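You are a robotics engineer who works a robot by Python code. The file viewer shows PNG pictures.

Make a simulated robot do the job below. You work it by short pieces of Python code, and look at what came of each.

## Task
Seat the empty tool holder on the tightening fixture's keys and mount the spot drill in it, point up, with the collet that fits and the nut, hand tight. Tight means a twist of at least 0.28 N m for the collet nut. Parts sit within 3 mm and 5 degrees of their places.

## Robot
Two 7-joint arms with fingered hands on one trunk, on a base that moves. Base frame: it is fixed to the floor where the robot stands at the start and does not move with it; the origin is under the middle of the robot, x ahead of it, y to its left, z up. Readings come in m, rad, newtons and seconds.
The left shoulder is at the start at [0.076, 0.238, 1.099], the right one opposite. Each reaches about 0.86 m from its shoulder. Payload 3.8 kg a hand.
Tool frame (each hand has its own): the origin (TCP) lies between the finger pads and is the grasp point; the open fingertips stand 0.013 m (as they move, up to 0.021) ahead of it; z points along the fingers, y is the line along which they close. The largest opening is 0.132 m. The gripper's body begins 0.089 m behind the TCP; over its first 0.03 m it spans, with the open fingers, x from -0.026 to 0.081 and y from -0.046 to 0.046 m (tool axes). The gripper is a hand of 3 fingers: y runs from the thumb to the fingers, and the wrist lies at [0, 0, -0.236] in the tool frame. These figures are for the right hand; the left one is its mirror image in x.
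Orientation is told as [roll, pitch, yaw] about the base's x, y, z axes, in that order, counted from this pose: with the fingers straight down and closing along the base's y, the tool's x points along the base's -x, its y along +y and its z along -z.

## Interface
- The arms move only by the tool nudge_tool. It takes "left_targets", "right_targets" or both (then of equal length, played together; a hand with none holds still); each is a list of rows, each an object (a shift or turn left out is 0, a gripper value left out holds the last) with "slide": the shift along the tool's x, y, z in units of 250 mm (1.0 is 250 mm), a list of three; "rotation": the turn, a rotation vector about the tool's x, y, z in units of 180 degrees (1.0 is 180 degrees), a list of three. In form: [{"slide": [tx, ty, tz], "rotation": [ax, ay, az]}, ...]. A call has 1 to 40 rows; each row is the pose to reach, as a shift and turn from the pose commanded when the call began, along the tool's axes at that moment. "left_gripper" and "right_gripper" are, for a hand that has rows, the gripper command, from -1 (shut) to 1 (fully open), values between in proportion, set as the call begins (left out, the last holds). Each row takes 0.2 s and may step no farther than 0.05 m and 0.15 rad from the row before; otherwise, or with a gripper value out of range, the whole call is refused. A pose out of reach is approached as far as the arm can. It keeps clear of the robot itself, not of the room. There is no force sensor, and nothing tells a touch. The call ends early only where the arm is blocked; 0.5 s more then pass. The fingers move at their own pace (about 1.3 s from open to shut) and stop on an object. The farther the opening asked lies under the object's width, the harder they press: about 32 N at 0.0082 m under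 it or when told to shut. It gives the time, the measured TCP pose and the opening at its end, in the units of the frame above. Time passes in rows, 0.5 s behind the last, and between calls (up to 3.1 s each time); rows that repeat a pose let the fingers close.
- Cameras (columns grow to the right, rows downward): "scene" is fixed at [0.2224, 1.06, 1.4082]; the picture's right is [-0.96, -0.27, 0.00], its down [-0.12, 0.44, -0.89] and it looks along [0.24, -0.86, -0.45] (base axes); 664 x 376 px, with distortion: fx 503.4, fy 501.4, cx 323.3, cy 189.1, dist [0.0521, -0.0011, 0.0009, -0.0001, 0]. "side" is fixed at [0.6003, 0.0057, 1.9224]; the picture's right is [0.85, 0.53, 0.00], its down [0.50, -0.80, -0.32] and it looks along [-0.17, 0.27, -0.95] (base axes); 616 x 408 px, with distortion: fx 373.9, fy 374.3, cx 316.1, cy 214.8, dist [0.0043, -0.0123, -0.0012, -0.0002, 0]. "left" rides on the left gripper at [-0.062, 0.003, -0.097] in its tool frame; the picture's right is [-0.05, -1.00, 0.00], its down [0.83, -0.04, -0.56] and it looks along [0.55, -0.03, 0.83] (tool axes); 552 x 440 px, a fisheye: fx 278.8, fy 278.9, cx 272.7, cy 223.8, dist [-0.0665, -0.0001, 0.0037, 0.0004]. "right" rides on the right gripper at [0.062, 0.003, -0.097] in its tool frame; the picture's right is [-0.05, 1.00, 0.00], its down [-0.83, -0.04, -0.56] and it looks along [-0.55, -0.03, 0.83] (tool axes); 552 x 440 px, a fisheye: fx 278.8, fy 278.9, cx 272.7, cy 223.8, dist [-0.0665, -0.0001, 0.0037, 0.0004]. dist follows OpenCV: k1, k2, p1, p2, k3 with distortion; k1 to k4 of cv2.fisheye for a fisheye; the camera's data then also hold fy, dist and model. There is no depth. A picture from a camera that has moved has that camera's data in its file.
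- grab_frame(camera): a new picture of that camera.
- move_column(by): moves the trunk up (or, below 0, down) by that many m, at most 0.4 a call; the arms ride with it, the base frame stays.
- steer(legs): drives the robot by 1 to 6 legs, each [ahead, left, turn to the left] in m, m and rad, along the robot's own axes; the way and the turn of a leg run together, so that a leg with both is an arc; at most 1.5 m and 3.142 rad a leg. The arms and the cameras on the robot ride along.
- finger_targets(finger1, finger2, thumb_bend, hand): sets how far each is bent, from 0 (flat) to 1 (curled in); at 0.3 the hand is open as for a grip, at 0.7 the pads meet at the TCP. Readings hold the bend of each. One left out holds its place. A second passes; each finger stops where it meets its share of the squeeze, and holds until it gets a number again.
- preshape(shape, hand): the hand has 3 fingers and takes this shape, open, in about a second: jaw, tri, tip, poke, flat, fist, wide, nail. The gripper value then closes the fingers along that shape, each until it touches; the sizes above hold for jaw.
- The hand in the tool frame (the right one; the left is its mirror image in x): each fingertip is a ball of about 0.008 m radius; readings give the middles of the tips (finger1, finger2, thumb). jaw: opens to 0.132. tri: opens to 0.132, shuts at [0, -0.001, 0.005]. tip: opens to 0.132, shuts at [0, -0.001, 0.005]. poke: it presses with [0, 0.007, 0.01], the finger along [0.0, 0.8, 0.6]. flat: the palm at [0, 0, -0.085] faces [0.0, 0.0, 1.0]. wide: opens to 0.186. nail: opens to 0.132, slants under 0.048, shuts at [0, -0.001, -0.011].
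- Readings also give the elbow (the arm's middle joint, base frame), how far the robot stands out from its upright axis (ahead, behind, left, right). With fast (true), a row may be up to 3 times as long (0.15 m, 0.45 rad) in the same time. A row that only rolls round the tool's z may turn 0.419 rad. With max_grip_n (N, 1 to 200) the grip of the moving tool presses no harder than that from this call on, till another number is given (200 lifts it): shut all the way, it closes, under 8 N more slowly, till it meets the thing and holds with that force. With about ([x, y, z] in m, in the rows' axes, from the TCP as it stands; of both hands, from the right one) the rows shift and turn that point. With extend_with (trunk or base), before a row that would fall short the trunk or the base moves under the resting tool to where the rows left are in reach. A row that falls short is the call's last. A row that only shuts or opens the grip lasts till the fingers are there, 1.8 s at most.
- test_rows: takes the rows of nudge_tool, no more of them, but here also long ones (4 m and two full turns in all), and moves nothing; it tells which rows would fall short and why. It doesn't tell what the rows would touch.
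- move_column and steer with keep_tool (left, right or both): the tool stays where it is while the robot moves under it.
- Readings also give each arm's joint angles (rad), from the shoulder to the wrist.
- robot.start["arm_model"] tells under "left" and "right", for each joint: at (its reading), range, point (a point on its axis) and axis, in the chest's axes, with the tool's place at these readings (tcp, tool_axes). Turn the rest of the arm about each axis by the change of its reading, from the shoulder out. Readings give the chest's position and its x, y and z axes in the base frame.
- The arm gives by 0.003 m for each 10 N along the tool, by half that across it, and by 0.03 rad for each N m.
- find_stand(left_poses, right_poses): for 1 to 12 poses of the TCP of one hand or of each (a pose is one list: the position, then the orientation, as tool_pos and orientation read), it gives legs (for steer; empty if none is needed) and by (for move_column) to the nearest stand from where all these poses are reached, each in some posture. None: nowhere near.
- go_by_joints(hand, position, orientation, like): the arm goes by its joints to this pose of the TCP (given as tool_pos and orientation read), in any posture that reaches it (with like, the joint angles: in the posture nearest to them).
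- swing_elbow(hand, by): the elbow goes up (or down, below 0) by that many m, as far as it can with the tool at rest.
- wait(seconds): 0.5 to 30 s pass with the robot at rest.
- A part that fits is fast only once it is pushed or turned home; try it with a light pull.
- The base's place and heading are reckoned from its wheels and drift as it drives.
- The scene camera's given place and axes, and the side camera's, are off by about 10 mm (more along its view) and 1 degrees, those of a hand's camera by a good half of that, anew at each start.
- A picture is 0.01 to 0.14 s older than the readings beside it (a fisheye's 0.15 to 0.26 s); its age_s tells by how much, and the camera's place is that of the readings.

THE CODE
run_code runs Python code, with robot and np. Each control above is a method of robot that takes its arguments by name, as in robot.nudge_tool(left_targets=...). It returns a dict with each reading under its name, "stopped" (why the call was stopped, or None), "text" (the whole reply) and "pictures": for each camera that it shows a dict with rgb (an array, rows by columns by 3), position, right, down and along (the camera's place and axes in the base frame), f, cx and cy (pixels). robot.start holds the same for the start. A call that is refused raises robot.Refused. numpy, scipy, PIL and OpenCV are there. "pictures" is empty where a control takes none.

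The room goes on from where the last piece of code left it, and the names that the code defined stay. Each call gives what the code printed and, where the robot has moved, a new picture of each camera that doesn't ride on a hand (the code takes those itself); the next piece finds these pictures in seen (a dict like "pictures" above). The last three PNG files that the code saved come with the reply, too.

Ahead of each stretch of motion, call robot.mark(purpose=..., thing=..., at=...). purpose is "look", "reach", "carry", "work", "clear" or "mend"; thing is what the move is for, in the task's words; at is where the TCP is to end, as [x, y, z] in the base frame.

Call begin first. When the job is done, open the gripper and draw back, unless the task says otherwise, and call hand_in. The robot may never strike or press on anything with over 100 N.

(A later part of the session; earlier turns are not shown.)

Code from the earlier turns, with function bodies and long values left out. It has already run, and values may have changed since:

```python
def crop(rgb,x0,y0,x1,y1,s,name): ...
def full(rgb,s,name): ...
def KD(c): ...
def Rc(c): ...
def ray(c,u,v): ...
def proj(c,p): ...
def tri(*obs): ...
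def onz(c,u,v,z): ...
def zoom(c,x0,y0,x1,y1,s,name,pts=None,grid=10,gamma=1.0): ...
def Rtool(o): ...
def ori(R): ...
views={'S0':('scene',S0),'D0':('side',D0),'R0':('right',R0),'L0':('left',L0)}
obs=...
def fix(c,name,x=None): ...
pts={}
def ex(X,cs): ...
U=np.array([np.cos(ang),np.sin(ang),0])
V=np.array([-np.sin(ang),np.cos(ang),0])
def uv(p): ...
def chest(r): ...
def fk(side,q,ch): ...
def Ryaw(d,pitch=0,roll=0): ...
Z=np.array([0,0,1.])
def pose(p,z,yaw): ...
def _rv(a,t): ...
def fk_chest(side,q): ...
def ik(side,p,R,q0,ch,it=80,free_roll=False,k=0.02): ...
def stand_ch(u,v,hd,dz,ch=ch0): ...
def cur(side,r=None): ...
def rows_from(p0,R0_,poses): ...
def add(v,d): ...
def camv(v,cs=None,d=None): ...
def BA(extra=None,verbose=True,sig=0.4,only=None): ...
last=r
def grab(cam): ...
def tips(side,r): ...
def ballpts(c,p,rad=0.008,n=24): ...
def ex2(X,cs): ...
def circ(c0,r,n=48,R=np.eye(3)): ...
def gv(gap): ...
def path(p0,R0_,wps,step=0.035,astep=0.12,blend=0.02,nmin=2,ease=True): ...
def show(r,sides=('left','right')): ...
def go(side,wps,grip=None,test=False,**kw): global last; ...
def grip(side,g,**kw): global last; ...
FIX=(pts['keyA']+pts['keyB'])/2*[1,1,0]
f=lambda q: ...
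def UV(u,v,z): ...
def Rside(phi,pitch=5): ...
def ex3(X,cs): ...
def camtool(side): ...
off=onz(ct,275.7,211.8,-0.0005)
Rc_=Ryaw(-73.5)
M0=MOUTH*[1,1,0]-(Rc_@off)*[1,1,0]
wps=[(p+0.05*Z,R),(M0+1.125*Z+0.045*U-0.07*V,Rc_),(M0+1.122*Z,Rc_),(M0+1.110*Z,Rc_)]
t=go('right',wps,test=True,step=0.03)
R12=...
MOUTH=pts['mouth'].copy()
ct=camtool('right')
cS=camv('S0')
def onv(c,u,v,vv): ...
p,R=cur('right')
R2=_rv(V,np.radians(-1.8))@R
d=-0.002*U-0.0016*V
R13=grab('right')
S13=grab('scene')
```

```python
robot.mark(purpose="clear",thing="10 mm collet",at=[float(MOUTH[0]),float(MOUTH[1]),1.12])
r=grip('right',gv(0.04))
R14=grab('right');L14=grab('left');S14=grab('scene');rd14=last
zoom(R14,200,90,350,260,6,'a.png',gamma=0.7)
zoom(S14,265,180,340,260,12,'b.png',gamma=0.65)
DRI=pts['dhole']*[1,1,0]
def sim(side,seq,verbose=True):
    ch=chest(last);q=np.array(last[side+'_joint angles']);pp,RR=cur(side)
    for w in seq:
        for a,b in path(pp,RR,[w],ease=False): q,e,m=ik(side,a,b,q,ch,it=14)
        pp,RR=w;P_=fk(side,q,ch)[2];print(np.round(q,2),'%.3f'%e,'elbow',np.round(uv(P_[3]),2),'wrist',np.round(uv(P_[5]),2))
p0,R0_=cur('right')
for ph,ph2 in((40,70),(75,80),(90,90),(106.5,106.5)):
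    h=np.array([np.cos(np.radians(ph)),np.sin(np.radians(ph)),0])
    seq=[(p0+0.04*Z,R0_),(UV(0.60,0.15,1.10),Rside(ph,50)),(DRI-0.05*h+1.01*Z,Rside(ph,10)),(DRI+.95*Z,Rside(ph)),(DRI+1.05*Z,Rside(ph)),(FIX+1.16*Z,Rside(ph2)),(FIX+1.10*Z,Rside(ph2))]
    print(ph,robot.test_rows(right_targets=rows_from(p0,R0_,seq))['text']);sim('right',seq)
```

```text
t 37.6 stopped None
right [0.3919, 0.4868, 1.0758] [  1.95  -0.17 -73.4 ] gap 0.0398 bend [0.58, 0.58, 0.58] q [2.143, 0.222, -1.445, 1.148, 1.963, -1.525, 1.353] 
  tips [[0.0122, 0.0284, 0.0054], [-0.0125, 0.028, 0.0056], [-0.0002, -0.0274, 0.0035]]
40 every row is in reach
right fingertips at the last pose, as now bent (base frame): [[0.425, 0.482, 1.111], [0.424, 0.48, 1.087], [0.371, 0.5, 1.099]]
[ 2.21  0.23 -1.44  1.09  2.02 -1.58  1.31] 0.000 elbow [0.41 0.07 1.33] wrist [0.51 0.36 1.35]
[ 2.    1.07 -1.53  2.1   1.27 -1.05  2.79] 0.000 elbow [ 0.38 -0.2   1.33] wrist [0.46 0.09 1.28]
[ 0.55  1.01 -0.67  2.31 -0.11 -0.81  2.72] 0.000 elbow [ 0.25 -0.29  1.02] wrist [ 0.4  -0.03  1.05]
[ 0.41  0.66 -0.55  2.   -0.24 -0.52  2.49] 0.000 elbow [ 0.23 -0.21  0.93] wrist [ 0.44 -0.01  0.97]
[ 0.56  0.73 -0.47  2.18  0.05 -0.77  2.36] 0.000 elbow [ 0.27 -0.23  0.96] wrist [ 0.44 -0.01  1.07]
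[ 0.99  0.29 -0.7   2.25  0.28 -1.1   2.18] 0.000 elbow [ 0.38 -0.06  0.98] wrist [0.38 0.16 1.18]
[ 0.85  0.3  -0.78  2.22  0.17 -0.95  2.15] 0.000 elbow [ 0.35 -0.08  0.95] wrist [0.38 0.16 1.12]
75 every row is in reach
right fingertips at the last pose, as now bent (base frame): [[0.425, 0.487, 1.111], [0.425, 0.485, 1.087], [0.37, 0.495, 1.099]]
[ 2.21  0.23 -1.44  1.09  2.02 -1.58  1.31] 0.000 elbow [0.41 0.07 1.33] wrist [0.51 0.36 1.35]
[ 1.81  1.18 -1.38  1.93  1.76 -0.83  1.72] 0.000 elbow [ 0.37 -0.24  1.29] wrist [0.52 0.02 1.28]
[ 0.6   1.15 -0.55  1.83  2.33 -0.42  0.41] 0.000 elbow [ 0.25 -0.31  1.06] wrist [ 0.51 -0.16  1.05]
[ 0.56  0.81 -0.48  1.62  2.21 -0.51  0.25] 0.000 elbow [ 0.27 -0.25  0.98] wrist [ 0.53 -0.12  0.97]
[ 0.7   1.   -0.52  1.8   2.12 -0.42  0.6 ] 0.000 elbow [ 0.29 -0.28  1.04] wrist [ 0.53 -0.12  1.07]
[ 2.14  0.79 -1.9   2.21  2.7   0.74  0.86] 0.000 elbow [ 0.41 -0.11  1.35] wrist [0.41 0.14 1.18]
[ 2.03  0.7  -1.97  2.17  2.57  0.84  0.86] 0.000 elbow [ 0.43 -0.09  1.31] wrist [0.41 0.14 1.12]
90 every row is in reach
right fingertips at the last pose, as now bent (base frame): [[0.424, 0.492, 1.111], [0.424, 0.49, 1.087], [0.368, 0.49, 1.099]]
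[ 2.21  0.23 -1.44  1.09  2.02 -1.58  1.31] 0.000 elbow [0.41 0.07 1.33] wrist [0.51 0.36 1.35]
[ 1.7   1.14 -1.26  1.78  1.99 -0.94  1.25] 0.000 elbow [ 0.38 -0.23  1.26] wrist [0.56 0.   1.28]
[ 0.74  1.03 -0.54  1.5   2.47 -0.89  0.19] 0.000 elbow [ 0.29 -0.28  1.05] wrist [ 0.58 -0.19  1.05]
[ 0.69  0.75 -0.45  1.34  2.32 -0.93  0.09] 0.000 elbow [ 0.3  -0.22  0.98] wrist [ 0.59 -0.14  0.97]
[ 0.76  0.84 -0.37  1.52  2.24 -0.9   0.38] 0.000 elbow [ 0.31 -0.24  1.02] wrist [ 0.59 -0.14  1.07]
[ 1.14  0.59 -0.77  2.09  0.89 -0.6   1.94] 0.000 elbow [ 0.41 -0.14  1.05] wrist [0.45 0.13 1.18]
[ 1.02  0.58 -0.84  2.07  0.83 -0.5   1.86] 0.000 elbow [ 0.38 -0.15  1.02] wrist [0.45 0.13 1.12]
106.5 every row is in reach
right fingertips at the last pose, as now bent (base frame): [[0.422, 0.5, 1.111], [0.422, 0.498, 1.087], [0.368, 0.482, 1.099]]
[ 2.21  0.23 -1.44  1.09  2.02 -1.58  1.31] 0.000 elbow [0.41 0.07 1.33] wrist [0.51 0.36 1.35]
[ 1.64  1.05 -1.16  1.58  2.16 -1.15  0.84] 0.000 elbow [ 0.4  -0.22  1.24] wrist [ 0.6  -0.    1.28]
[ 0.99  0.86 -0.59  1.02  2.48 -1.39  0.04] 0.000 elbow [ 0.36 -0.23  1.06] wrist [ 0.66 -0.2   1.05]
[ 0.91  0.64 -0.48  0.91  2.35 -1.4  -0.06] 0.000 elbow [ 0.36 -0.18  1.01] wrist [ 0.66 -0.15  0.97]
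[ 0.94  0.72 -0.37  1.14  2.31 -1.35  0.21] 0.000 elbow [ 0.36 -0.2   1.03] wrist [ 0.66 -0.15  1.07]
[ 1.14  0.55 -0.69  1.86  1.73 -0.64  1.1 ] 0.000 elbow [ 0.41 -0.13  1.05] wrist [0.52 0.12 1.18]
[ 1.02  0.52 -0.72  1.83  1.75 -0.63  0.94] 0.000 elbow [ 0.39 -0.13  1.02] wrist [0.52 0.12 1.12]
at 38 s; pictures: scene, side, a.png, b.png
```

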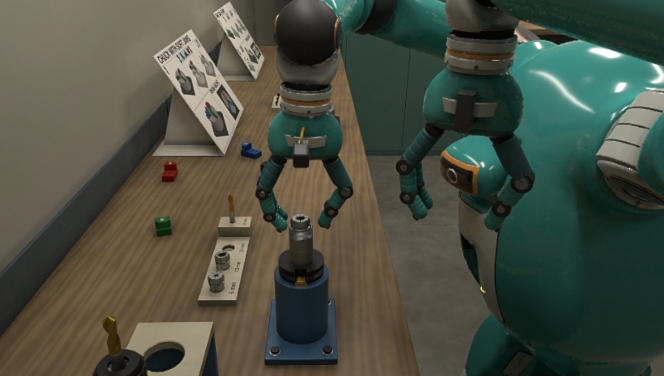

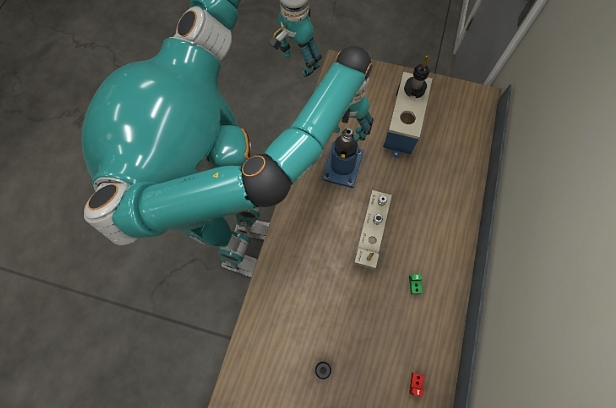

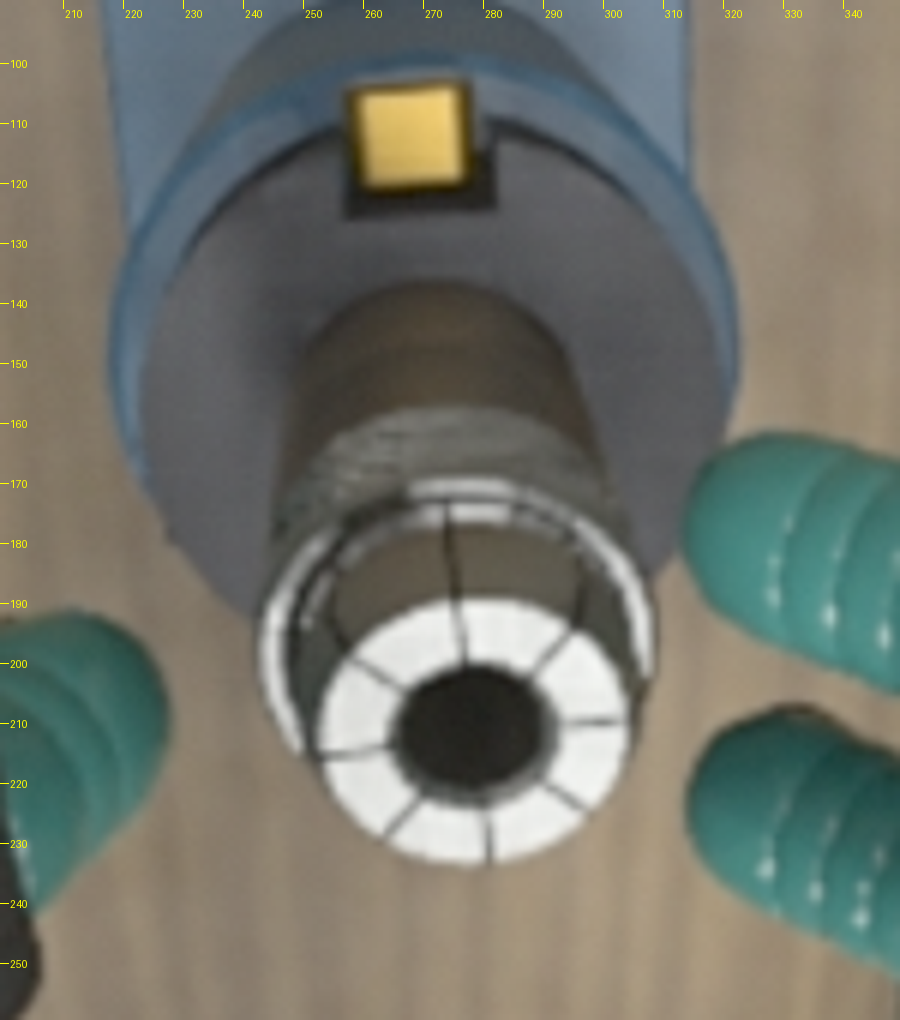

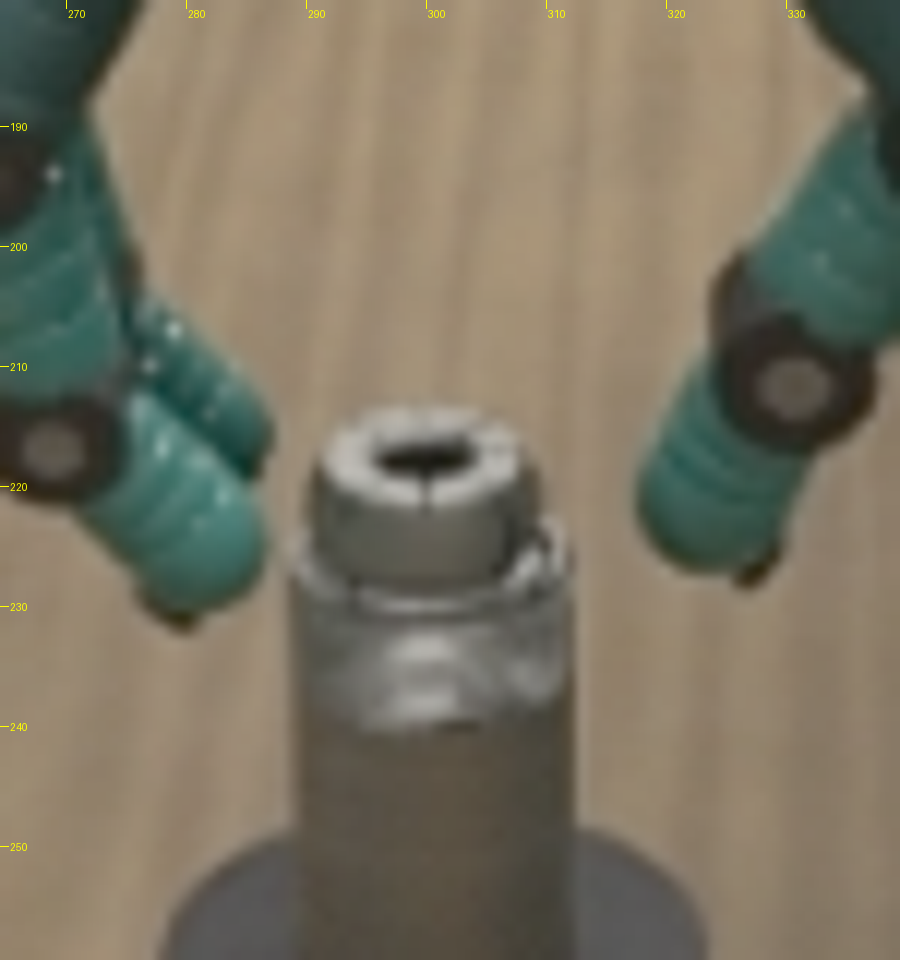

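```python
p0,R0_=cur('right');PH=106.5;RS=Rside(PH,7)
wps=[(p0+0.04*Z,R0_),(UV(0.61,0.16,1.10),Rside(PH,48)),(DRI-0.035*V+1.01*Z,Rside(PH,14)),(DRI-0.04*V+0.975*Z,RS)]
t=go('right',wps,test=True,step=0.04)
robot.mark(purpose="reach",thing="spot drill",at=[float(DRI[0]),float(DRI[1]),0.947])
if 'fall short' not in t['text']:
    r=go('right',wps,step=0.04,astep=0.13,blend=0.025,grip=gv(0.04));print(uv(np.array(r['right_elbow'])))
    R15=grab('right');L15=grab('left');S15=grab('scene');D15=grab('side');rd15=last
    full(R15['rgb'],2,'a.png');zoom(S15,160,130,340,270,6,'b.png',gamma=0.65);zoom(L15,10,95,90,175,12,'c.png',gamma=0.7)
```

```text
15 every row is in reach
right fingertips at the last pose, as now bent (base frame): [[0.642, 0.242, 0.986], [0.643, 0.239, 0.962], [0.589, 0.224, 0.974]]
t 40.9 stopped None
right [0.6158, 0.2277, 0.9743] [ -0.06  83.14 -73.85] gap 0.0398 bend [0.58, 0.58, 0.58] q [0.942, 0.791, -0.59, 0.958, 2.491, -1.393, -0.052] 
  tips [[0.0122, 0.0284, 0.0054], [-0.0125, 0.028, 0.0056], [0.0001, -0.0296, 0.0031]]
[ 0.3568 -0.2153  1.0417]
at 41 s; pictures: scene, side, a.png, b.png, c.png
```

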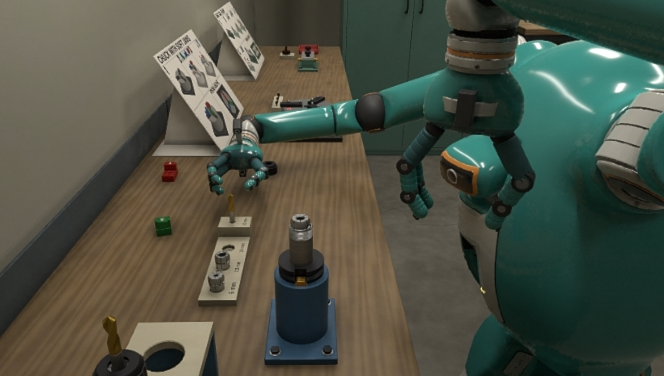

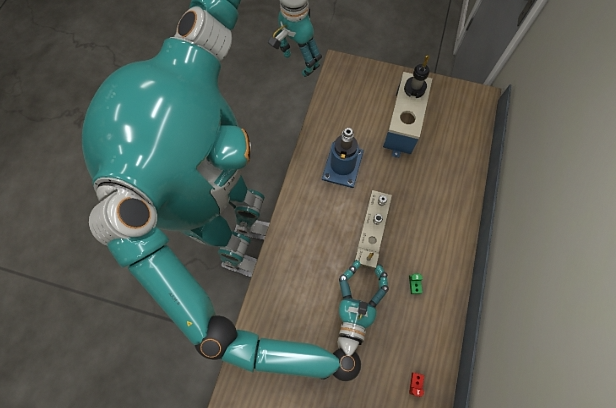

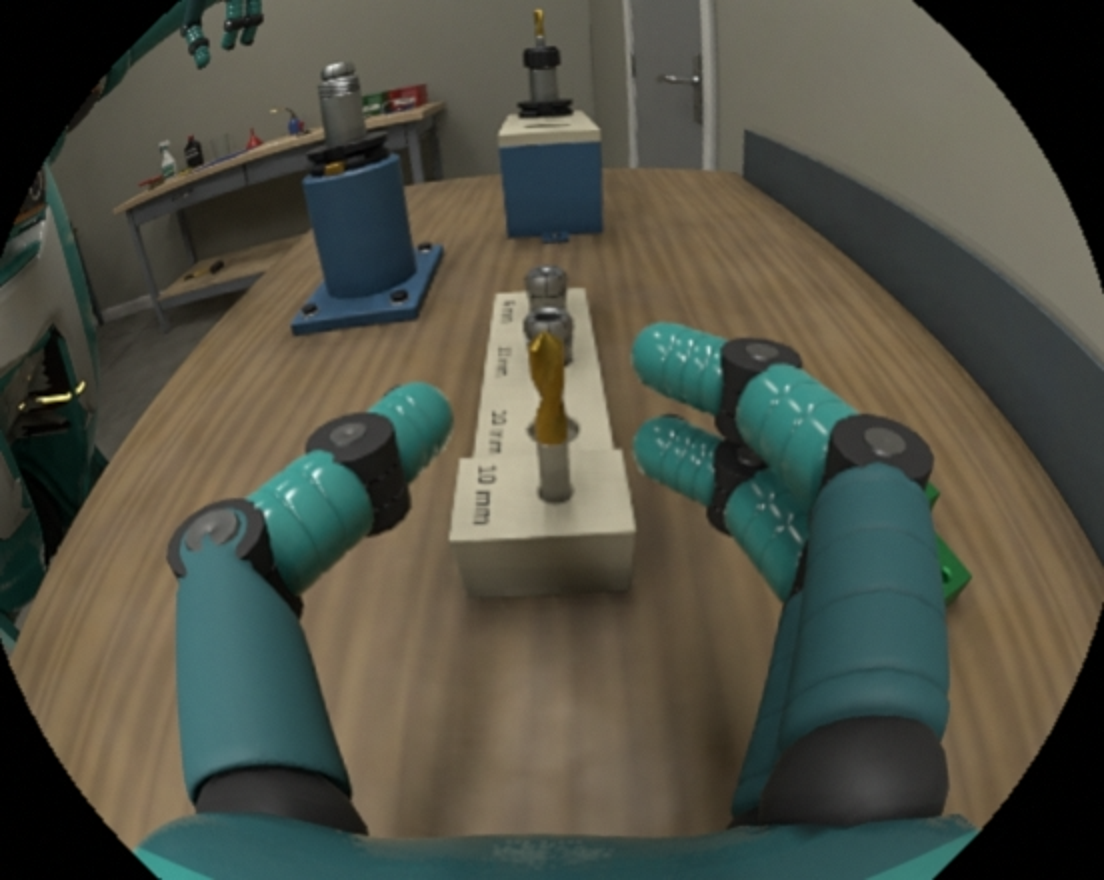

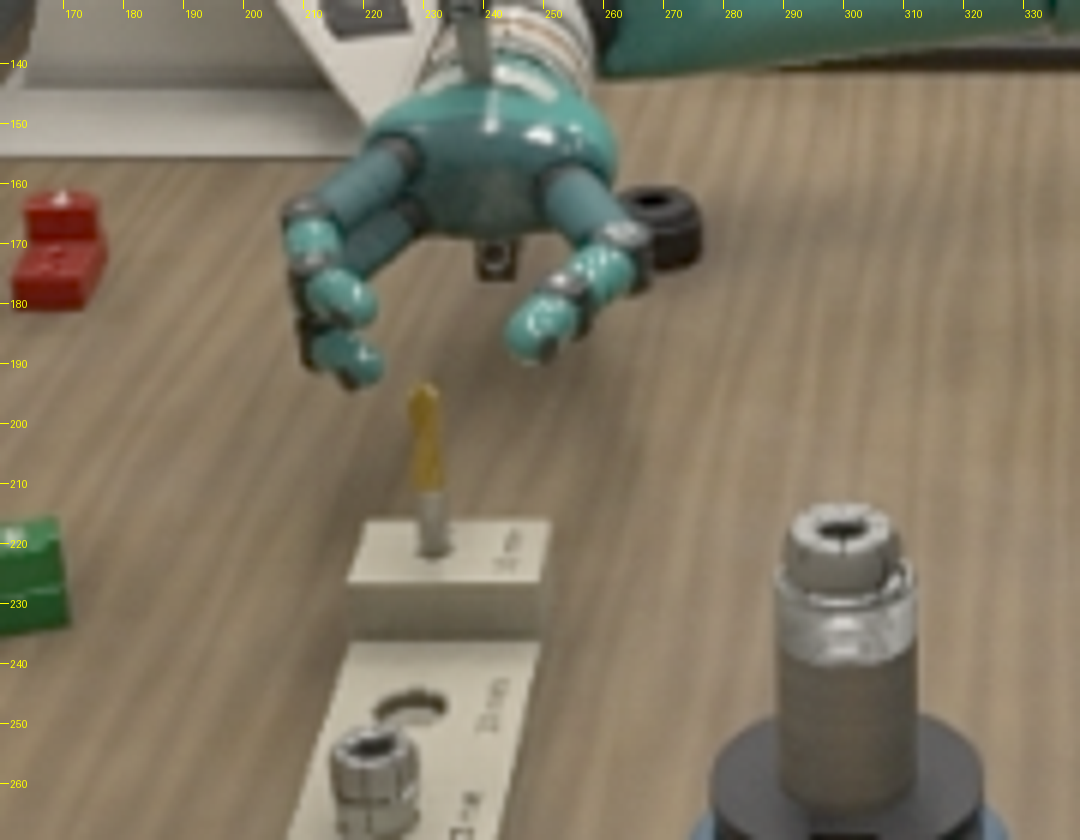

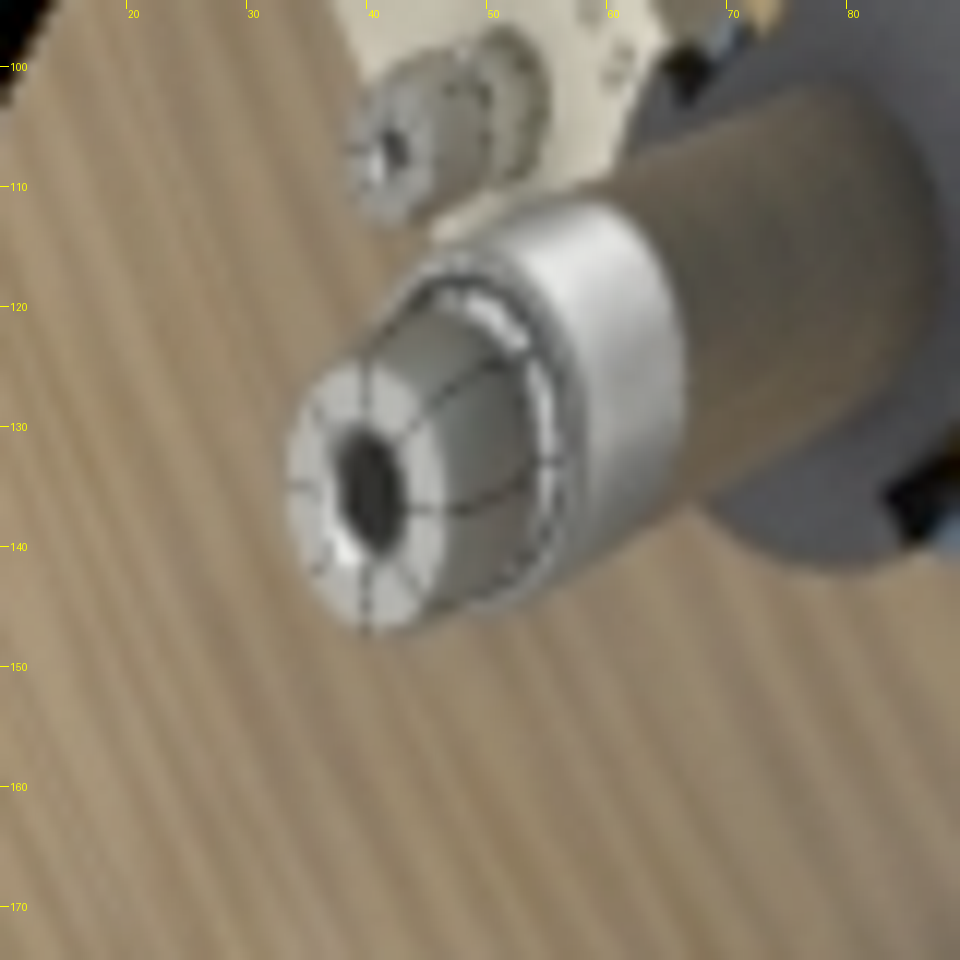

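```python
views['R15']=('right',R15);views['L15']=('left',L15)
zoom(R15,215,135,330,300,7,'a.png',gamma=0.8)
zoom(R15,135,20,230,170,7,'b.png',gamma=0.7)
zoom(D15,335,225,400,295,14,'c.png',gamma=0.7)
```

```text
at 41 s; pictures: a.png, b.png, c.png
```

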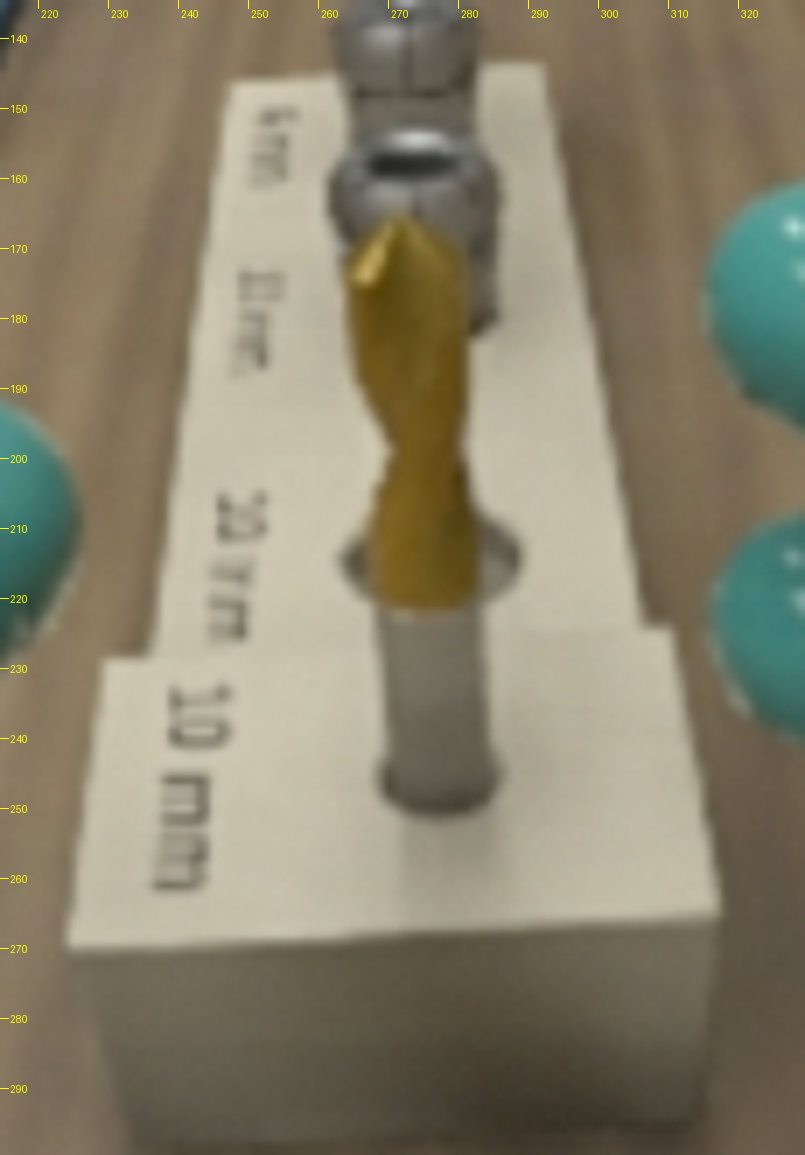

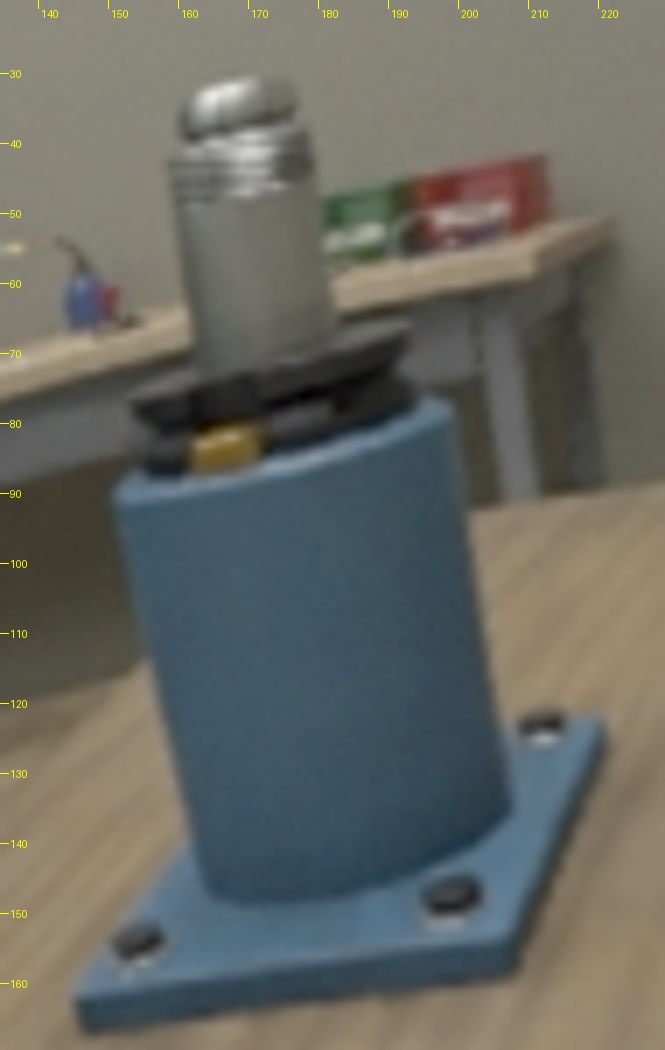

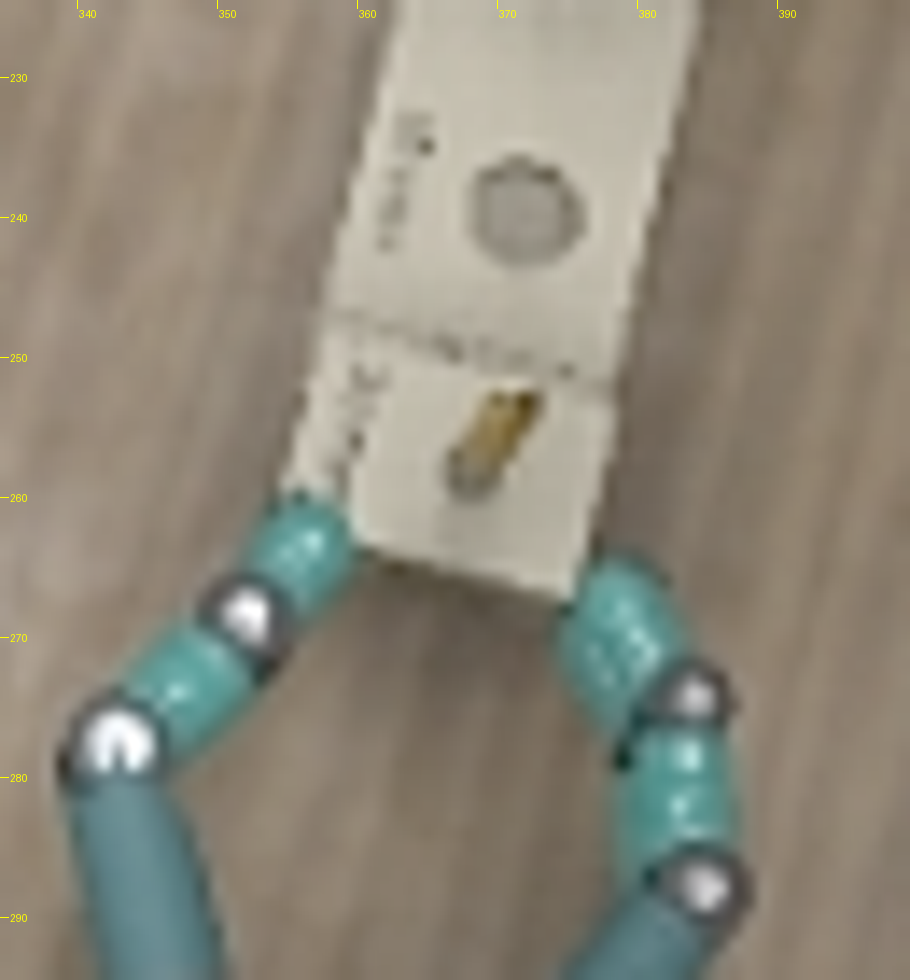

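```python
add('R15',{'dtip':(272,165.3),'dhole':(277.2,245.2),'blk00':(224.2,270),'blk10':(317.5,265.3),'blk01':(229.4,228.7),'blk11':(310.3,224),'tray01':(247.5,146.4),'tray11':(292,143.6),'c13':(273.7,156.8),'b10':(199.2,146.3),'b00':(154.3,153.2),'b11':(211.8,122)})
add('L15',{'ctop':(39.9,135.9),'c6':(42.1,106.9)})
add('S0',{'ctop':(299.8,217.4)})
views['R14']=('right',R14);add('R14',{'ctop':(278.8,211.9),'keyB':(267.8,112)})
del obs['dtip']['D0'],obs['dtip']['R0']
BA(ex3,only=['dtip','dhole','ctop','mouth','blk00','c13','b10'])
p,R=cur('right');ct=camtool('right')
dt,dh=pts['dtip'],pts['dhole'];dg=dh+(dt-dh)*(0.947-dh[2])/(dt[2]-dh[2]);print(uv(dg),uv(dt-dh))
# same point through this picture's own pose, so that its reading noise drops out
c=camv('R15');dg_t=ct['position']+Rc(ct)@(Rc(c).T@(dg-c['position']));print('in tool',dg_t,R.T@(dg-p))
dg_t=0.7*dg_t+0.3*R.T@(dg-p)
tgt=p+R@(dg_t-np.array([0,0,0.0045]))
r=go('right',[(tgt-0.018*V+0.004*Z,RS),(tgt,RS)],step=0.012,blend=0.008)
R16=grab('right');D16=grab('side');rd16=last
zoom(R16,170,110,380,300,5,'a.png',gamma=0.8);zoom(D16,335,225,400,295,14,'c.png',gamma=0.7);print(r['right_elbow'])
```

```text
b10 [0.445  0.4469 0.8952] [0.5 0.5 0.7] {'D0': (0.4, 0.1), 'R0': (0.1, 0.3), 'R1': (0.2, 0.1), 'L2': (-0.1, 0.0), 'L3': (0.1, 0.2), 'L5': (-0.0, -0.1), 'L6': (0.3, -0.0), 'R8': (0.0, 0.0), 'R15': (0.1, 0.2)}
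c13 [0.5723 0.3818 0.9173] [0.5 0.5 0.6] {'S0': (0.1, -0.3), 'D0': (-0.1, -0.1), 'R1': (-0.1, 0.1), 'L2': (0.1, 0.2), 'R9': (0.0, -0.1), 'L8': (-0.2, 0.2), 'R10': (0.1, -0.1), 'R15': (-0.2, 0.3)}
dtip [0.6066 0.2663 0.9725] [0.6 0.7 0.6] {'S0': (-0.2, 0.0), 'R1': (-0.0, 0.8), 'L2': (0.3, 0.1), 'R9': (-0.1, -0.1), 'R15': (-0.1, 0.1)}
blk00 [0.5787 0.2377 0.9117] [0.6 0.6 0.6] {'S0': (0.0, 0.1), 'D0': (-0.2, 0.1), 'R0': (-0.1, 0.0), 'R1': (-0.1, 0.1), 'L2': (-0.2, -0.2), 'R9': (0.2, 0.1), 'R10': (0.2, -0.2), 'R15': (-0.5, -0.0)}
dhole [0.6062 0.2667 0.9117] [0.5 0.6 0.6] {'R9': (-0.1, -0.2), 'S0': (0.4, 0.2), 'R10': (0.2, 0.2), 'R15': (-0.0, 0.0)}
mouth [0.3957 0.4875 1.0622] [0.5 0.5 0.7] {'S0': (-0.1, -0.0), 'D0': (-0.1, -0.0), 'L8': (-0.0, -0.0), 'R8': (0.0, -0.1)}
ctop [0.3966 0.487  1.0745] [0.5 0.6 0.8] {'L15': (0.0, -0.1), 'S0': (0.0, -0.3), 'R14': (0.0, -0.1)}
scene [ 0.0122 -0.0037  0.0227  0.0118  0.0125 -0.0059] [0.0011 0.0011 0.0013 0.0014 0.0014 0.0019]
side [ 0.0024  0.0024  0.0003  0.0014 -0.0005  0.0018] [0.004  0.0046 0.0024 0.0042 0.0038 0.0019]
left [ 0.0071  0.0019 -0.0032 -0.0022 -0.0001  0.0007] [0.0006 0.0006 0.0007 0.0018 0.0015 0.0014]
right [ 0.0013  0.0042 -0.002   0.005  -0.0021  0.01  ] [0.0005 0.0005 0.0007 0.0018 0.0016 0.0018]
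R0 [-0.0001  0.0022  0.0001  0.0055  0.0003 -0.0029]
L0 [0.0008 0.0016 0.     0.0005 0.0021 0.0004]
R1 [-0.      0.0002  0.0002  0.0009 -0.0005  0.0006]
L1 [ 0.0002 -0.0002 -0.0001  0.0008  0.0005  0.0004]
L2 [ 0.0004 -0.0004  0.0003  0.0011 -0.0008 -0.001 ]
L3 [-0.0006  0.0012 -0.0007 -0.0027 -0.0002  0.0002]
L5 [-0.0005  0.0001  0.0003 -0.0003 -0.0014 -0.0004]
L6 [-0.0001 -0.0004  0.0001  0.0009 -0.0005  0.0013]
R9 [-0.0001 -0.      0.0004  0.0005 -0.0001  0.0005]
L8 [ 0.0006  0.0005 -0.0002 -0.0008  0.0012 -0.0016]
R8 [-0.0002 -0.0004 -0.0001  0.0015 -0.0003 -0.0002]
R10 [ 0.0004  0.0011 -0.0012 -0.0012  0.0001  0.0004]
R12 [-0.0005 -0.      0.0003 -0.0002 -0.0005  0.0002]
R15 [-0.     -0.0001  0.     -0.0012  0.0004 -0.0006]
L15 [ 0.0003 -0.0004  0.0002  0.0002  0.0012  0.001 ]
R14 [ 0.0008 -0.      0.0002 -0.0003  0.0009  0.0002]
[0.6571 0.0833 0.947 ] [ 0.0002 -0.0004  0.0608]
in tool [-0.0205  0.001   0.0429] [-0.0223  0.0018  0.0428]
t 42.3 stopped None
right [0.6076, 0.2623, 0.9484] [ -0.23  83.14 -73.45] gap 0.0398 bend [0.58, 0.58, 0.58] q [0.946, 0.707, -0.609, 0.929, 2.45, -1.354, -0.082] 
  tips [[0.0122, 0.0284, 0.0054], [-0.0125, 0.028, 0.0056], [0.0001, -0.0296, 0.0031]]
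[0.404, -0.0816, 1.0246]
at 42 s; pictures: scene, side, a.png, c.png
```

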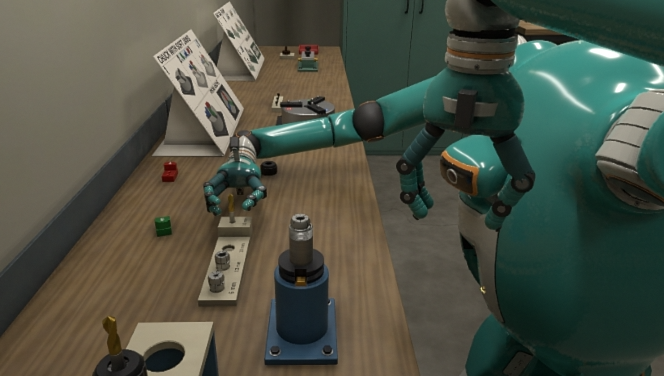

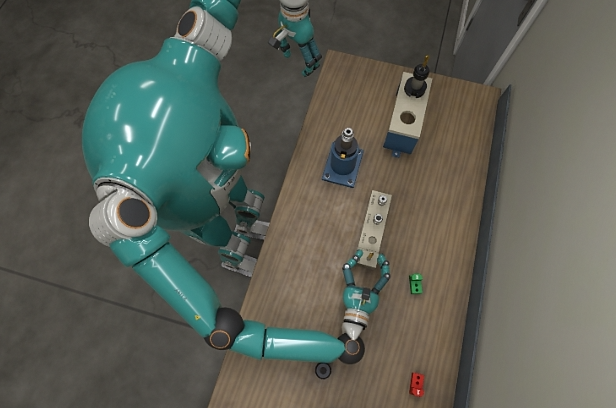

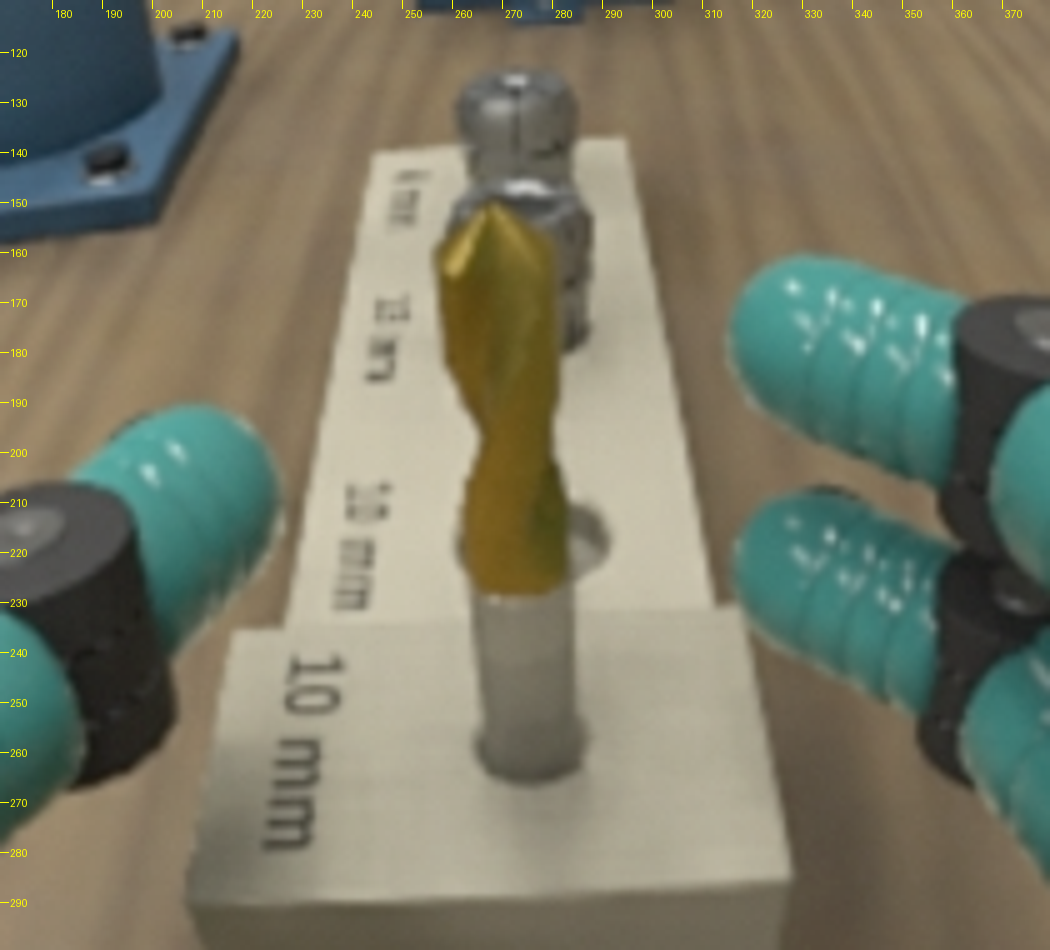

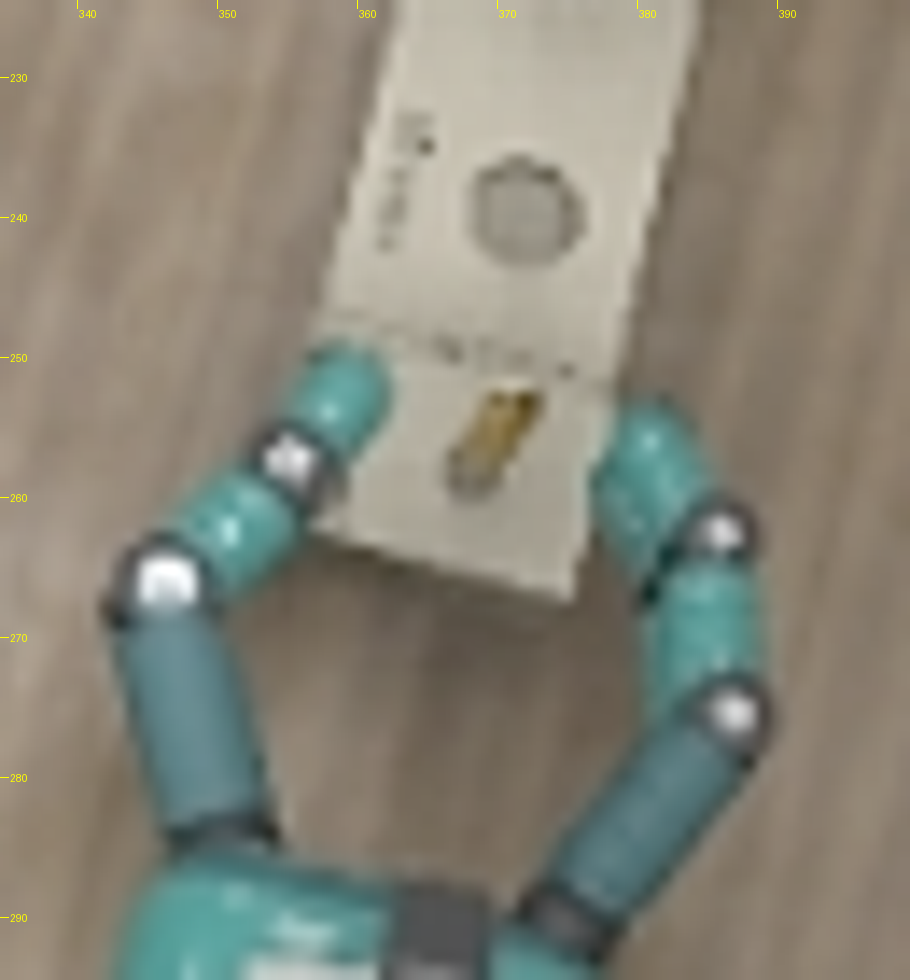

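```python
views['R16']=('right',R16)
add('R16',{'dtip':(268,150),'dhole':(275.7,258.8),'blk00':(207.3,290.5),'blk10':(328,284.7),'blk01':(216.2,235.8),'blk11':(318.3,230.7),'tray01':(244.2,140.2),'tray11':(295,137.3),'b10':(191,140)})
BA(ex3,only=['dtip','dhole'])
ct=camtool('right');c=camv('R16')
def intool(c,P_): return ct['position']+Rc(ct)@(Rc(c).T@(P_-c['position']))
a,b=intool(c,pts['dtip']),intool(c,pts['dhole']);print(a,b,'at x=0',a+(b-a)*(a[0]/(a[0]-b[0])))
m0=a+(b-a)*(a[0]/(a[0]-b[0]))
if abs(m0[1])<0.0015 and abs(m0[2]-0.0045)<0.002:
    r=grip('right',-1,max_grip_n=14)
    R17=grab('right');rd17=last;zoom(R17,170,110,380,300,5,'a.png',gamma=0.8)
    zoom(grab('side'),335,225,400,295,14,'c.png',gamma=0.7)
```

```text
dtip [0.6065 0.267  0.9732] [0.5 0.6 0.6] {'S0': (-0.2, -0.1), 'R1': (0.1, 0.9), 'L2': (0.3, 0.1), 'R9': (-0.1, -0.1), 'R15': (-0.0, -0.5), 'R16': (-0.0, 0.5)}
dhole [0.6063 0.267  0.912 ] [0.5 0.5 0.6] {'R9': (-0.2, -0.1), 'S0': (0.5, 0.2), 'R10': (0.2, 0.2), 'R15': (-0.0, 0.3), 'R16': (0.0, -0.2)}
scene [ 0.0126 -0.0039  0.0225  0.0118  0.0117 -0.0063] [0.0011 0.0011 0.0013 0.0014 0.0014 0.0019]
side [ 0.003   0.0021  0.0007  0.0013 -0.0008  0.001 ] [0.004  0.0046 0.0024 0.0042 0.0038 0.0019]
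left [ 0.007   0.0021 -0.0033 -0.0023  0.0002  0.0004] [0.0006 0.0006 0.0007 0.0018 0.0015 0.0014]
right [ 0.0011  0.0044 -0.0022  0.0055 -0.0012  0.0097] [0.0005 0.0005 0.0007 0.0017 0.0014 0.0018]
R0 [ 0.0004  0.0024  0.0006  0.0047  0.     -0.0033]
L0 [ 0.0009  0.0016 -0.      0.0006  0.002   0.0001]
R1 [-0.      0.0003  0.0004  0.0005 -0.0006  0.0002]
L1 [ 0.0002 -0.0002 -0.0002  0.0008  0.0006  0.0004]
L2 [ 0.0004 -0.0004  0.0003  0.0011 -0.0009 -0.0011]
L3 [-0.0007  0.0012 -0.0007 -0.0028 -0.0002  0.0002]
L5 [-0.0005  0.0001  0.0003 -0.0003 -0.0015 -0.0004]
L6 [-0.0001 -0.0004  0.0001  0.0009 -0.0005  0.0014]
R9 [ 0.     -0.0002  0.0004  0.0007  0.0002  0.0004]
L8 [ 0.0006  0.0005 -0.0002 -0.0007  0.0013 -0.0017]
R8 [-0.0002 -0.0003 -0.      0.0011 -0.0004 -0.0002]
R10 [ 0.0006  0.001  -0.0013 -0.0011  0.0003  0.0002]
R12 [-0.0004 -0.0001  0.0004 -0.0002 -0.0007  0.0003]
R15 [ 0.0003 -0.001   0.0001 -0.0027 -0.0002 -0.0013]
L15 [ 0.0003 -0.0004  0.0002  0.0002  0.0012  0.0011]
R14 [ 0.0009 -0.0001  0.0002 -0.0004  0.0009  0.0002]
R16 [-0.0011  0.0013 -0.0003  0.0017  0.0005  0.0012]
[0.0258 0.0007 0.0022] [-0.035   0.0005  0.0095] at x=0 [0.     0.0006 0.0053]
t 44.2 stopped None
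right [0.6083, 0.262, 0.9495] [ -0.06  82.96 -73.34] gap 0.0076 bend [0.68, 0.68, 0.68] q [0.946, 0.709, -0.607, 0.929, 2.45, -1.354, -0.082] 
  tips [[0.0124, 0.0124, 0.0053], [-0.0119, 0.0109, 0.0047], [0.0002, -0.0131, 0.0041]]
at 44 s; pictures: scene, side, a.png, c.png
```

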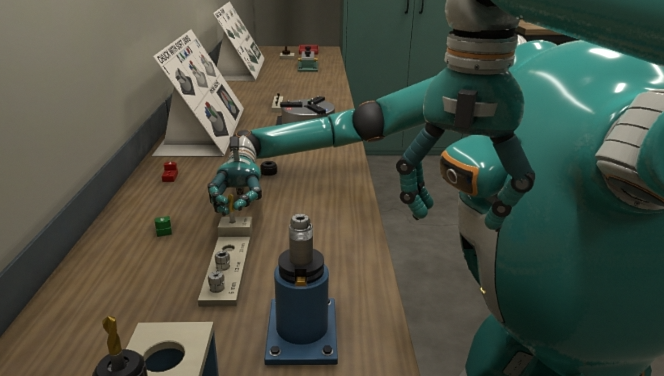

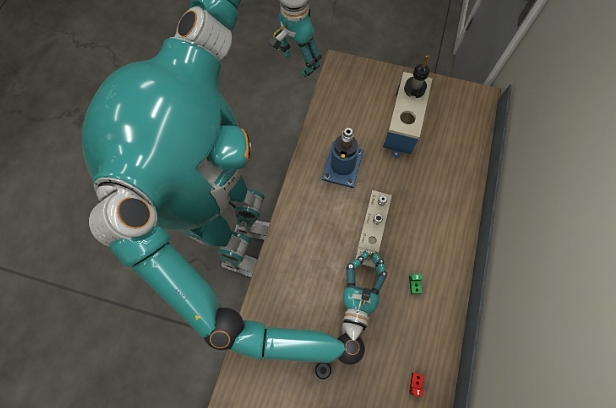

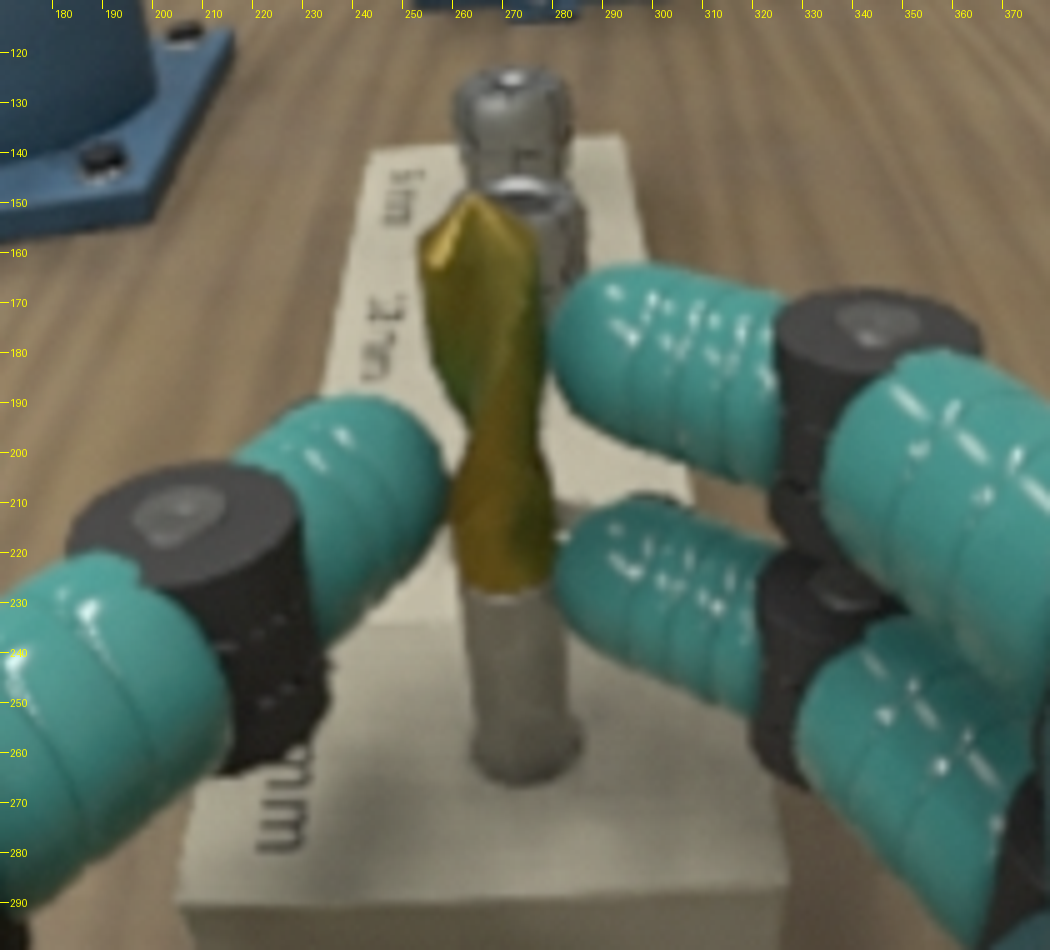

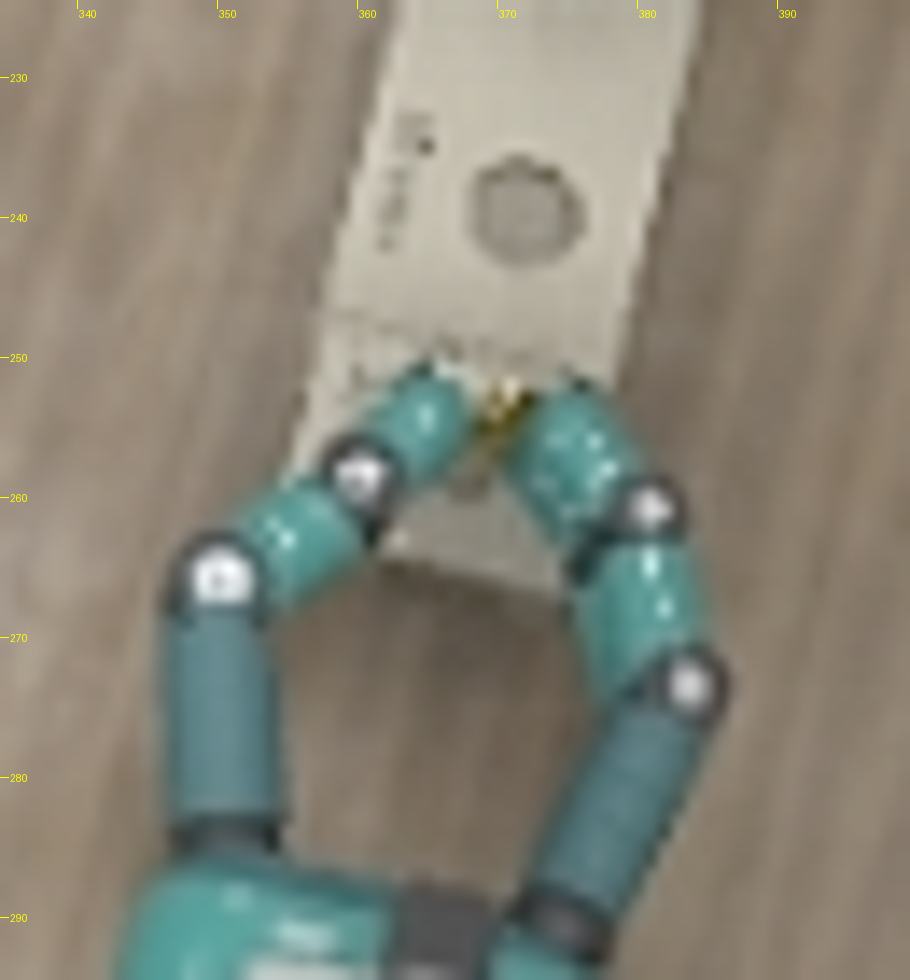

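```python
p,R=cur('right');CT=pts['ctop'].copy();M0=CT*[1,1,0]-0.005*V
wps=[(p+0.055*Z,R),(M0+1.165*Z+0.05*U-0.08*V,RS),(M0+1.163*Z,RS),(M0+1.155*Z,RS)]
t=go('right',wps,test=True,step=0.028)
robot.mark(purpose="carry",thing="spot drill",at=[float(M0[0]),float(M0[1]),1.105])
if 'fall short' not in t['text']:
    r=go('right',wps,step=0.028,blend=0.012);print(r['right_elbow'])
    R18=grab('right');L18=grab('left');S18=grab('scene');D18=grab('side');rd18=last
    zoom(R18,200,130,350,370,5,'a.png',gamma=0.7)
    zoom(S18,265,130,340,240,11,'b.png',gamma=0.65)
    zoom(L18,0,110,80,210,11,'c.png',gamma=0.7)
```

```text
17 every row is in reach
right fingertips at the last pose, as now bent (base frame): [[0.408, 0.493, 1.165], [0.408, 0.49, 1.141], [0.385, 0.484, 1.154]]
t 48.0 stopped None
right [0.3987, 0.4837, 1.1543] [ -0.63  83.02 -74.37] gap 0.0069 bend [0.69, 0.69, 0.68] q [1.381, 0.759, -1.021, 1.869, 2.094, -0.358, 0.927] 
  tips [[0.0119, 0.0112, 0.0046], [-0.0119, 0.0109, 0.0047], [-0.0002, -0.0098, 0.0039]]
[0.4519, -0.0363, 1.1389]
at 48 s; pictures: scene, side, a.png, b.png, c.png
```

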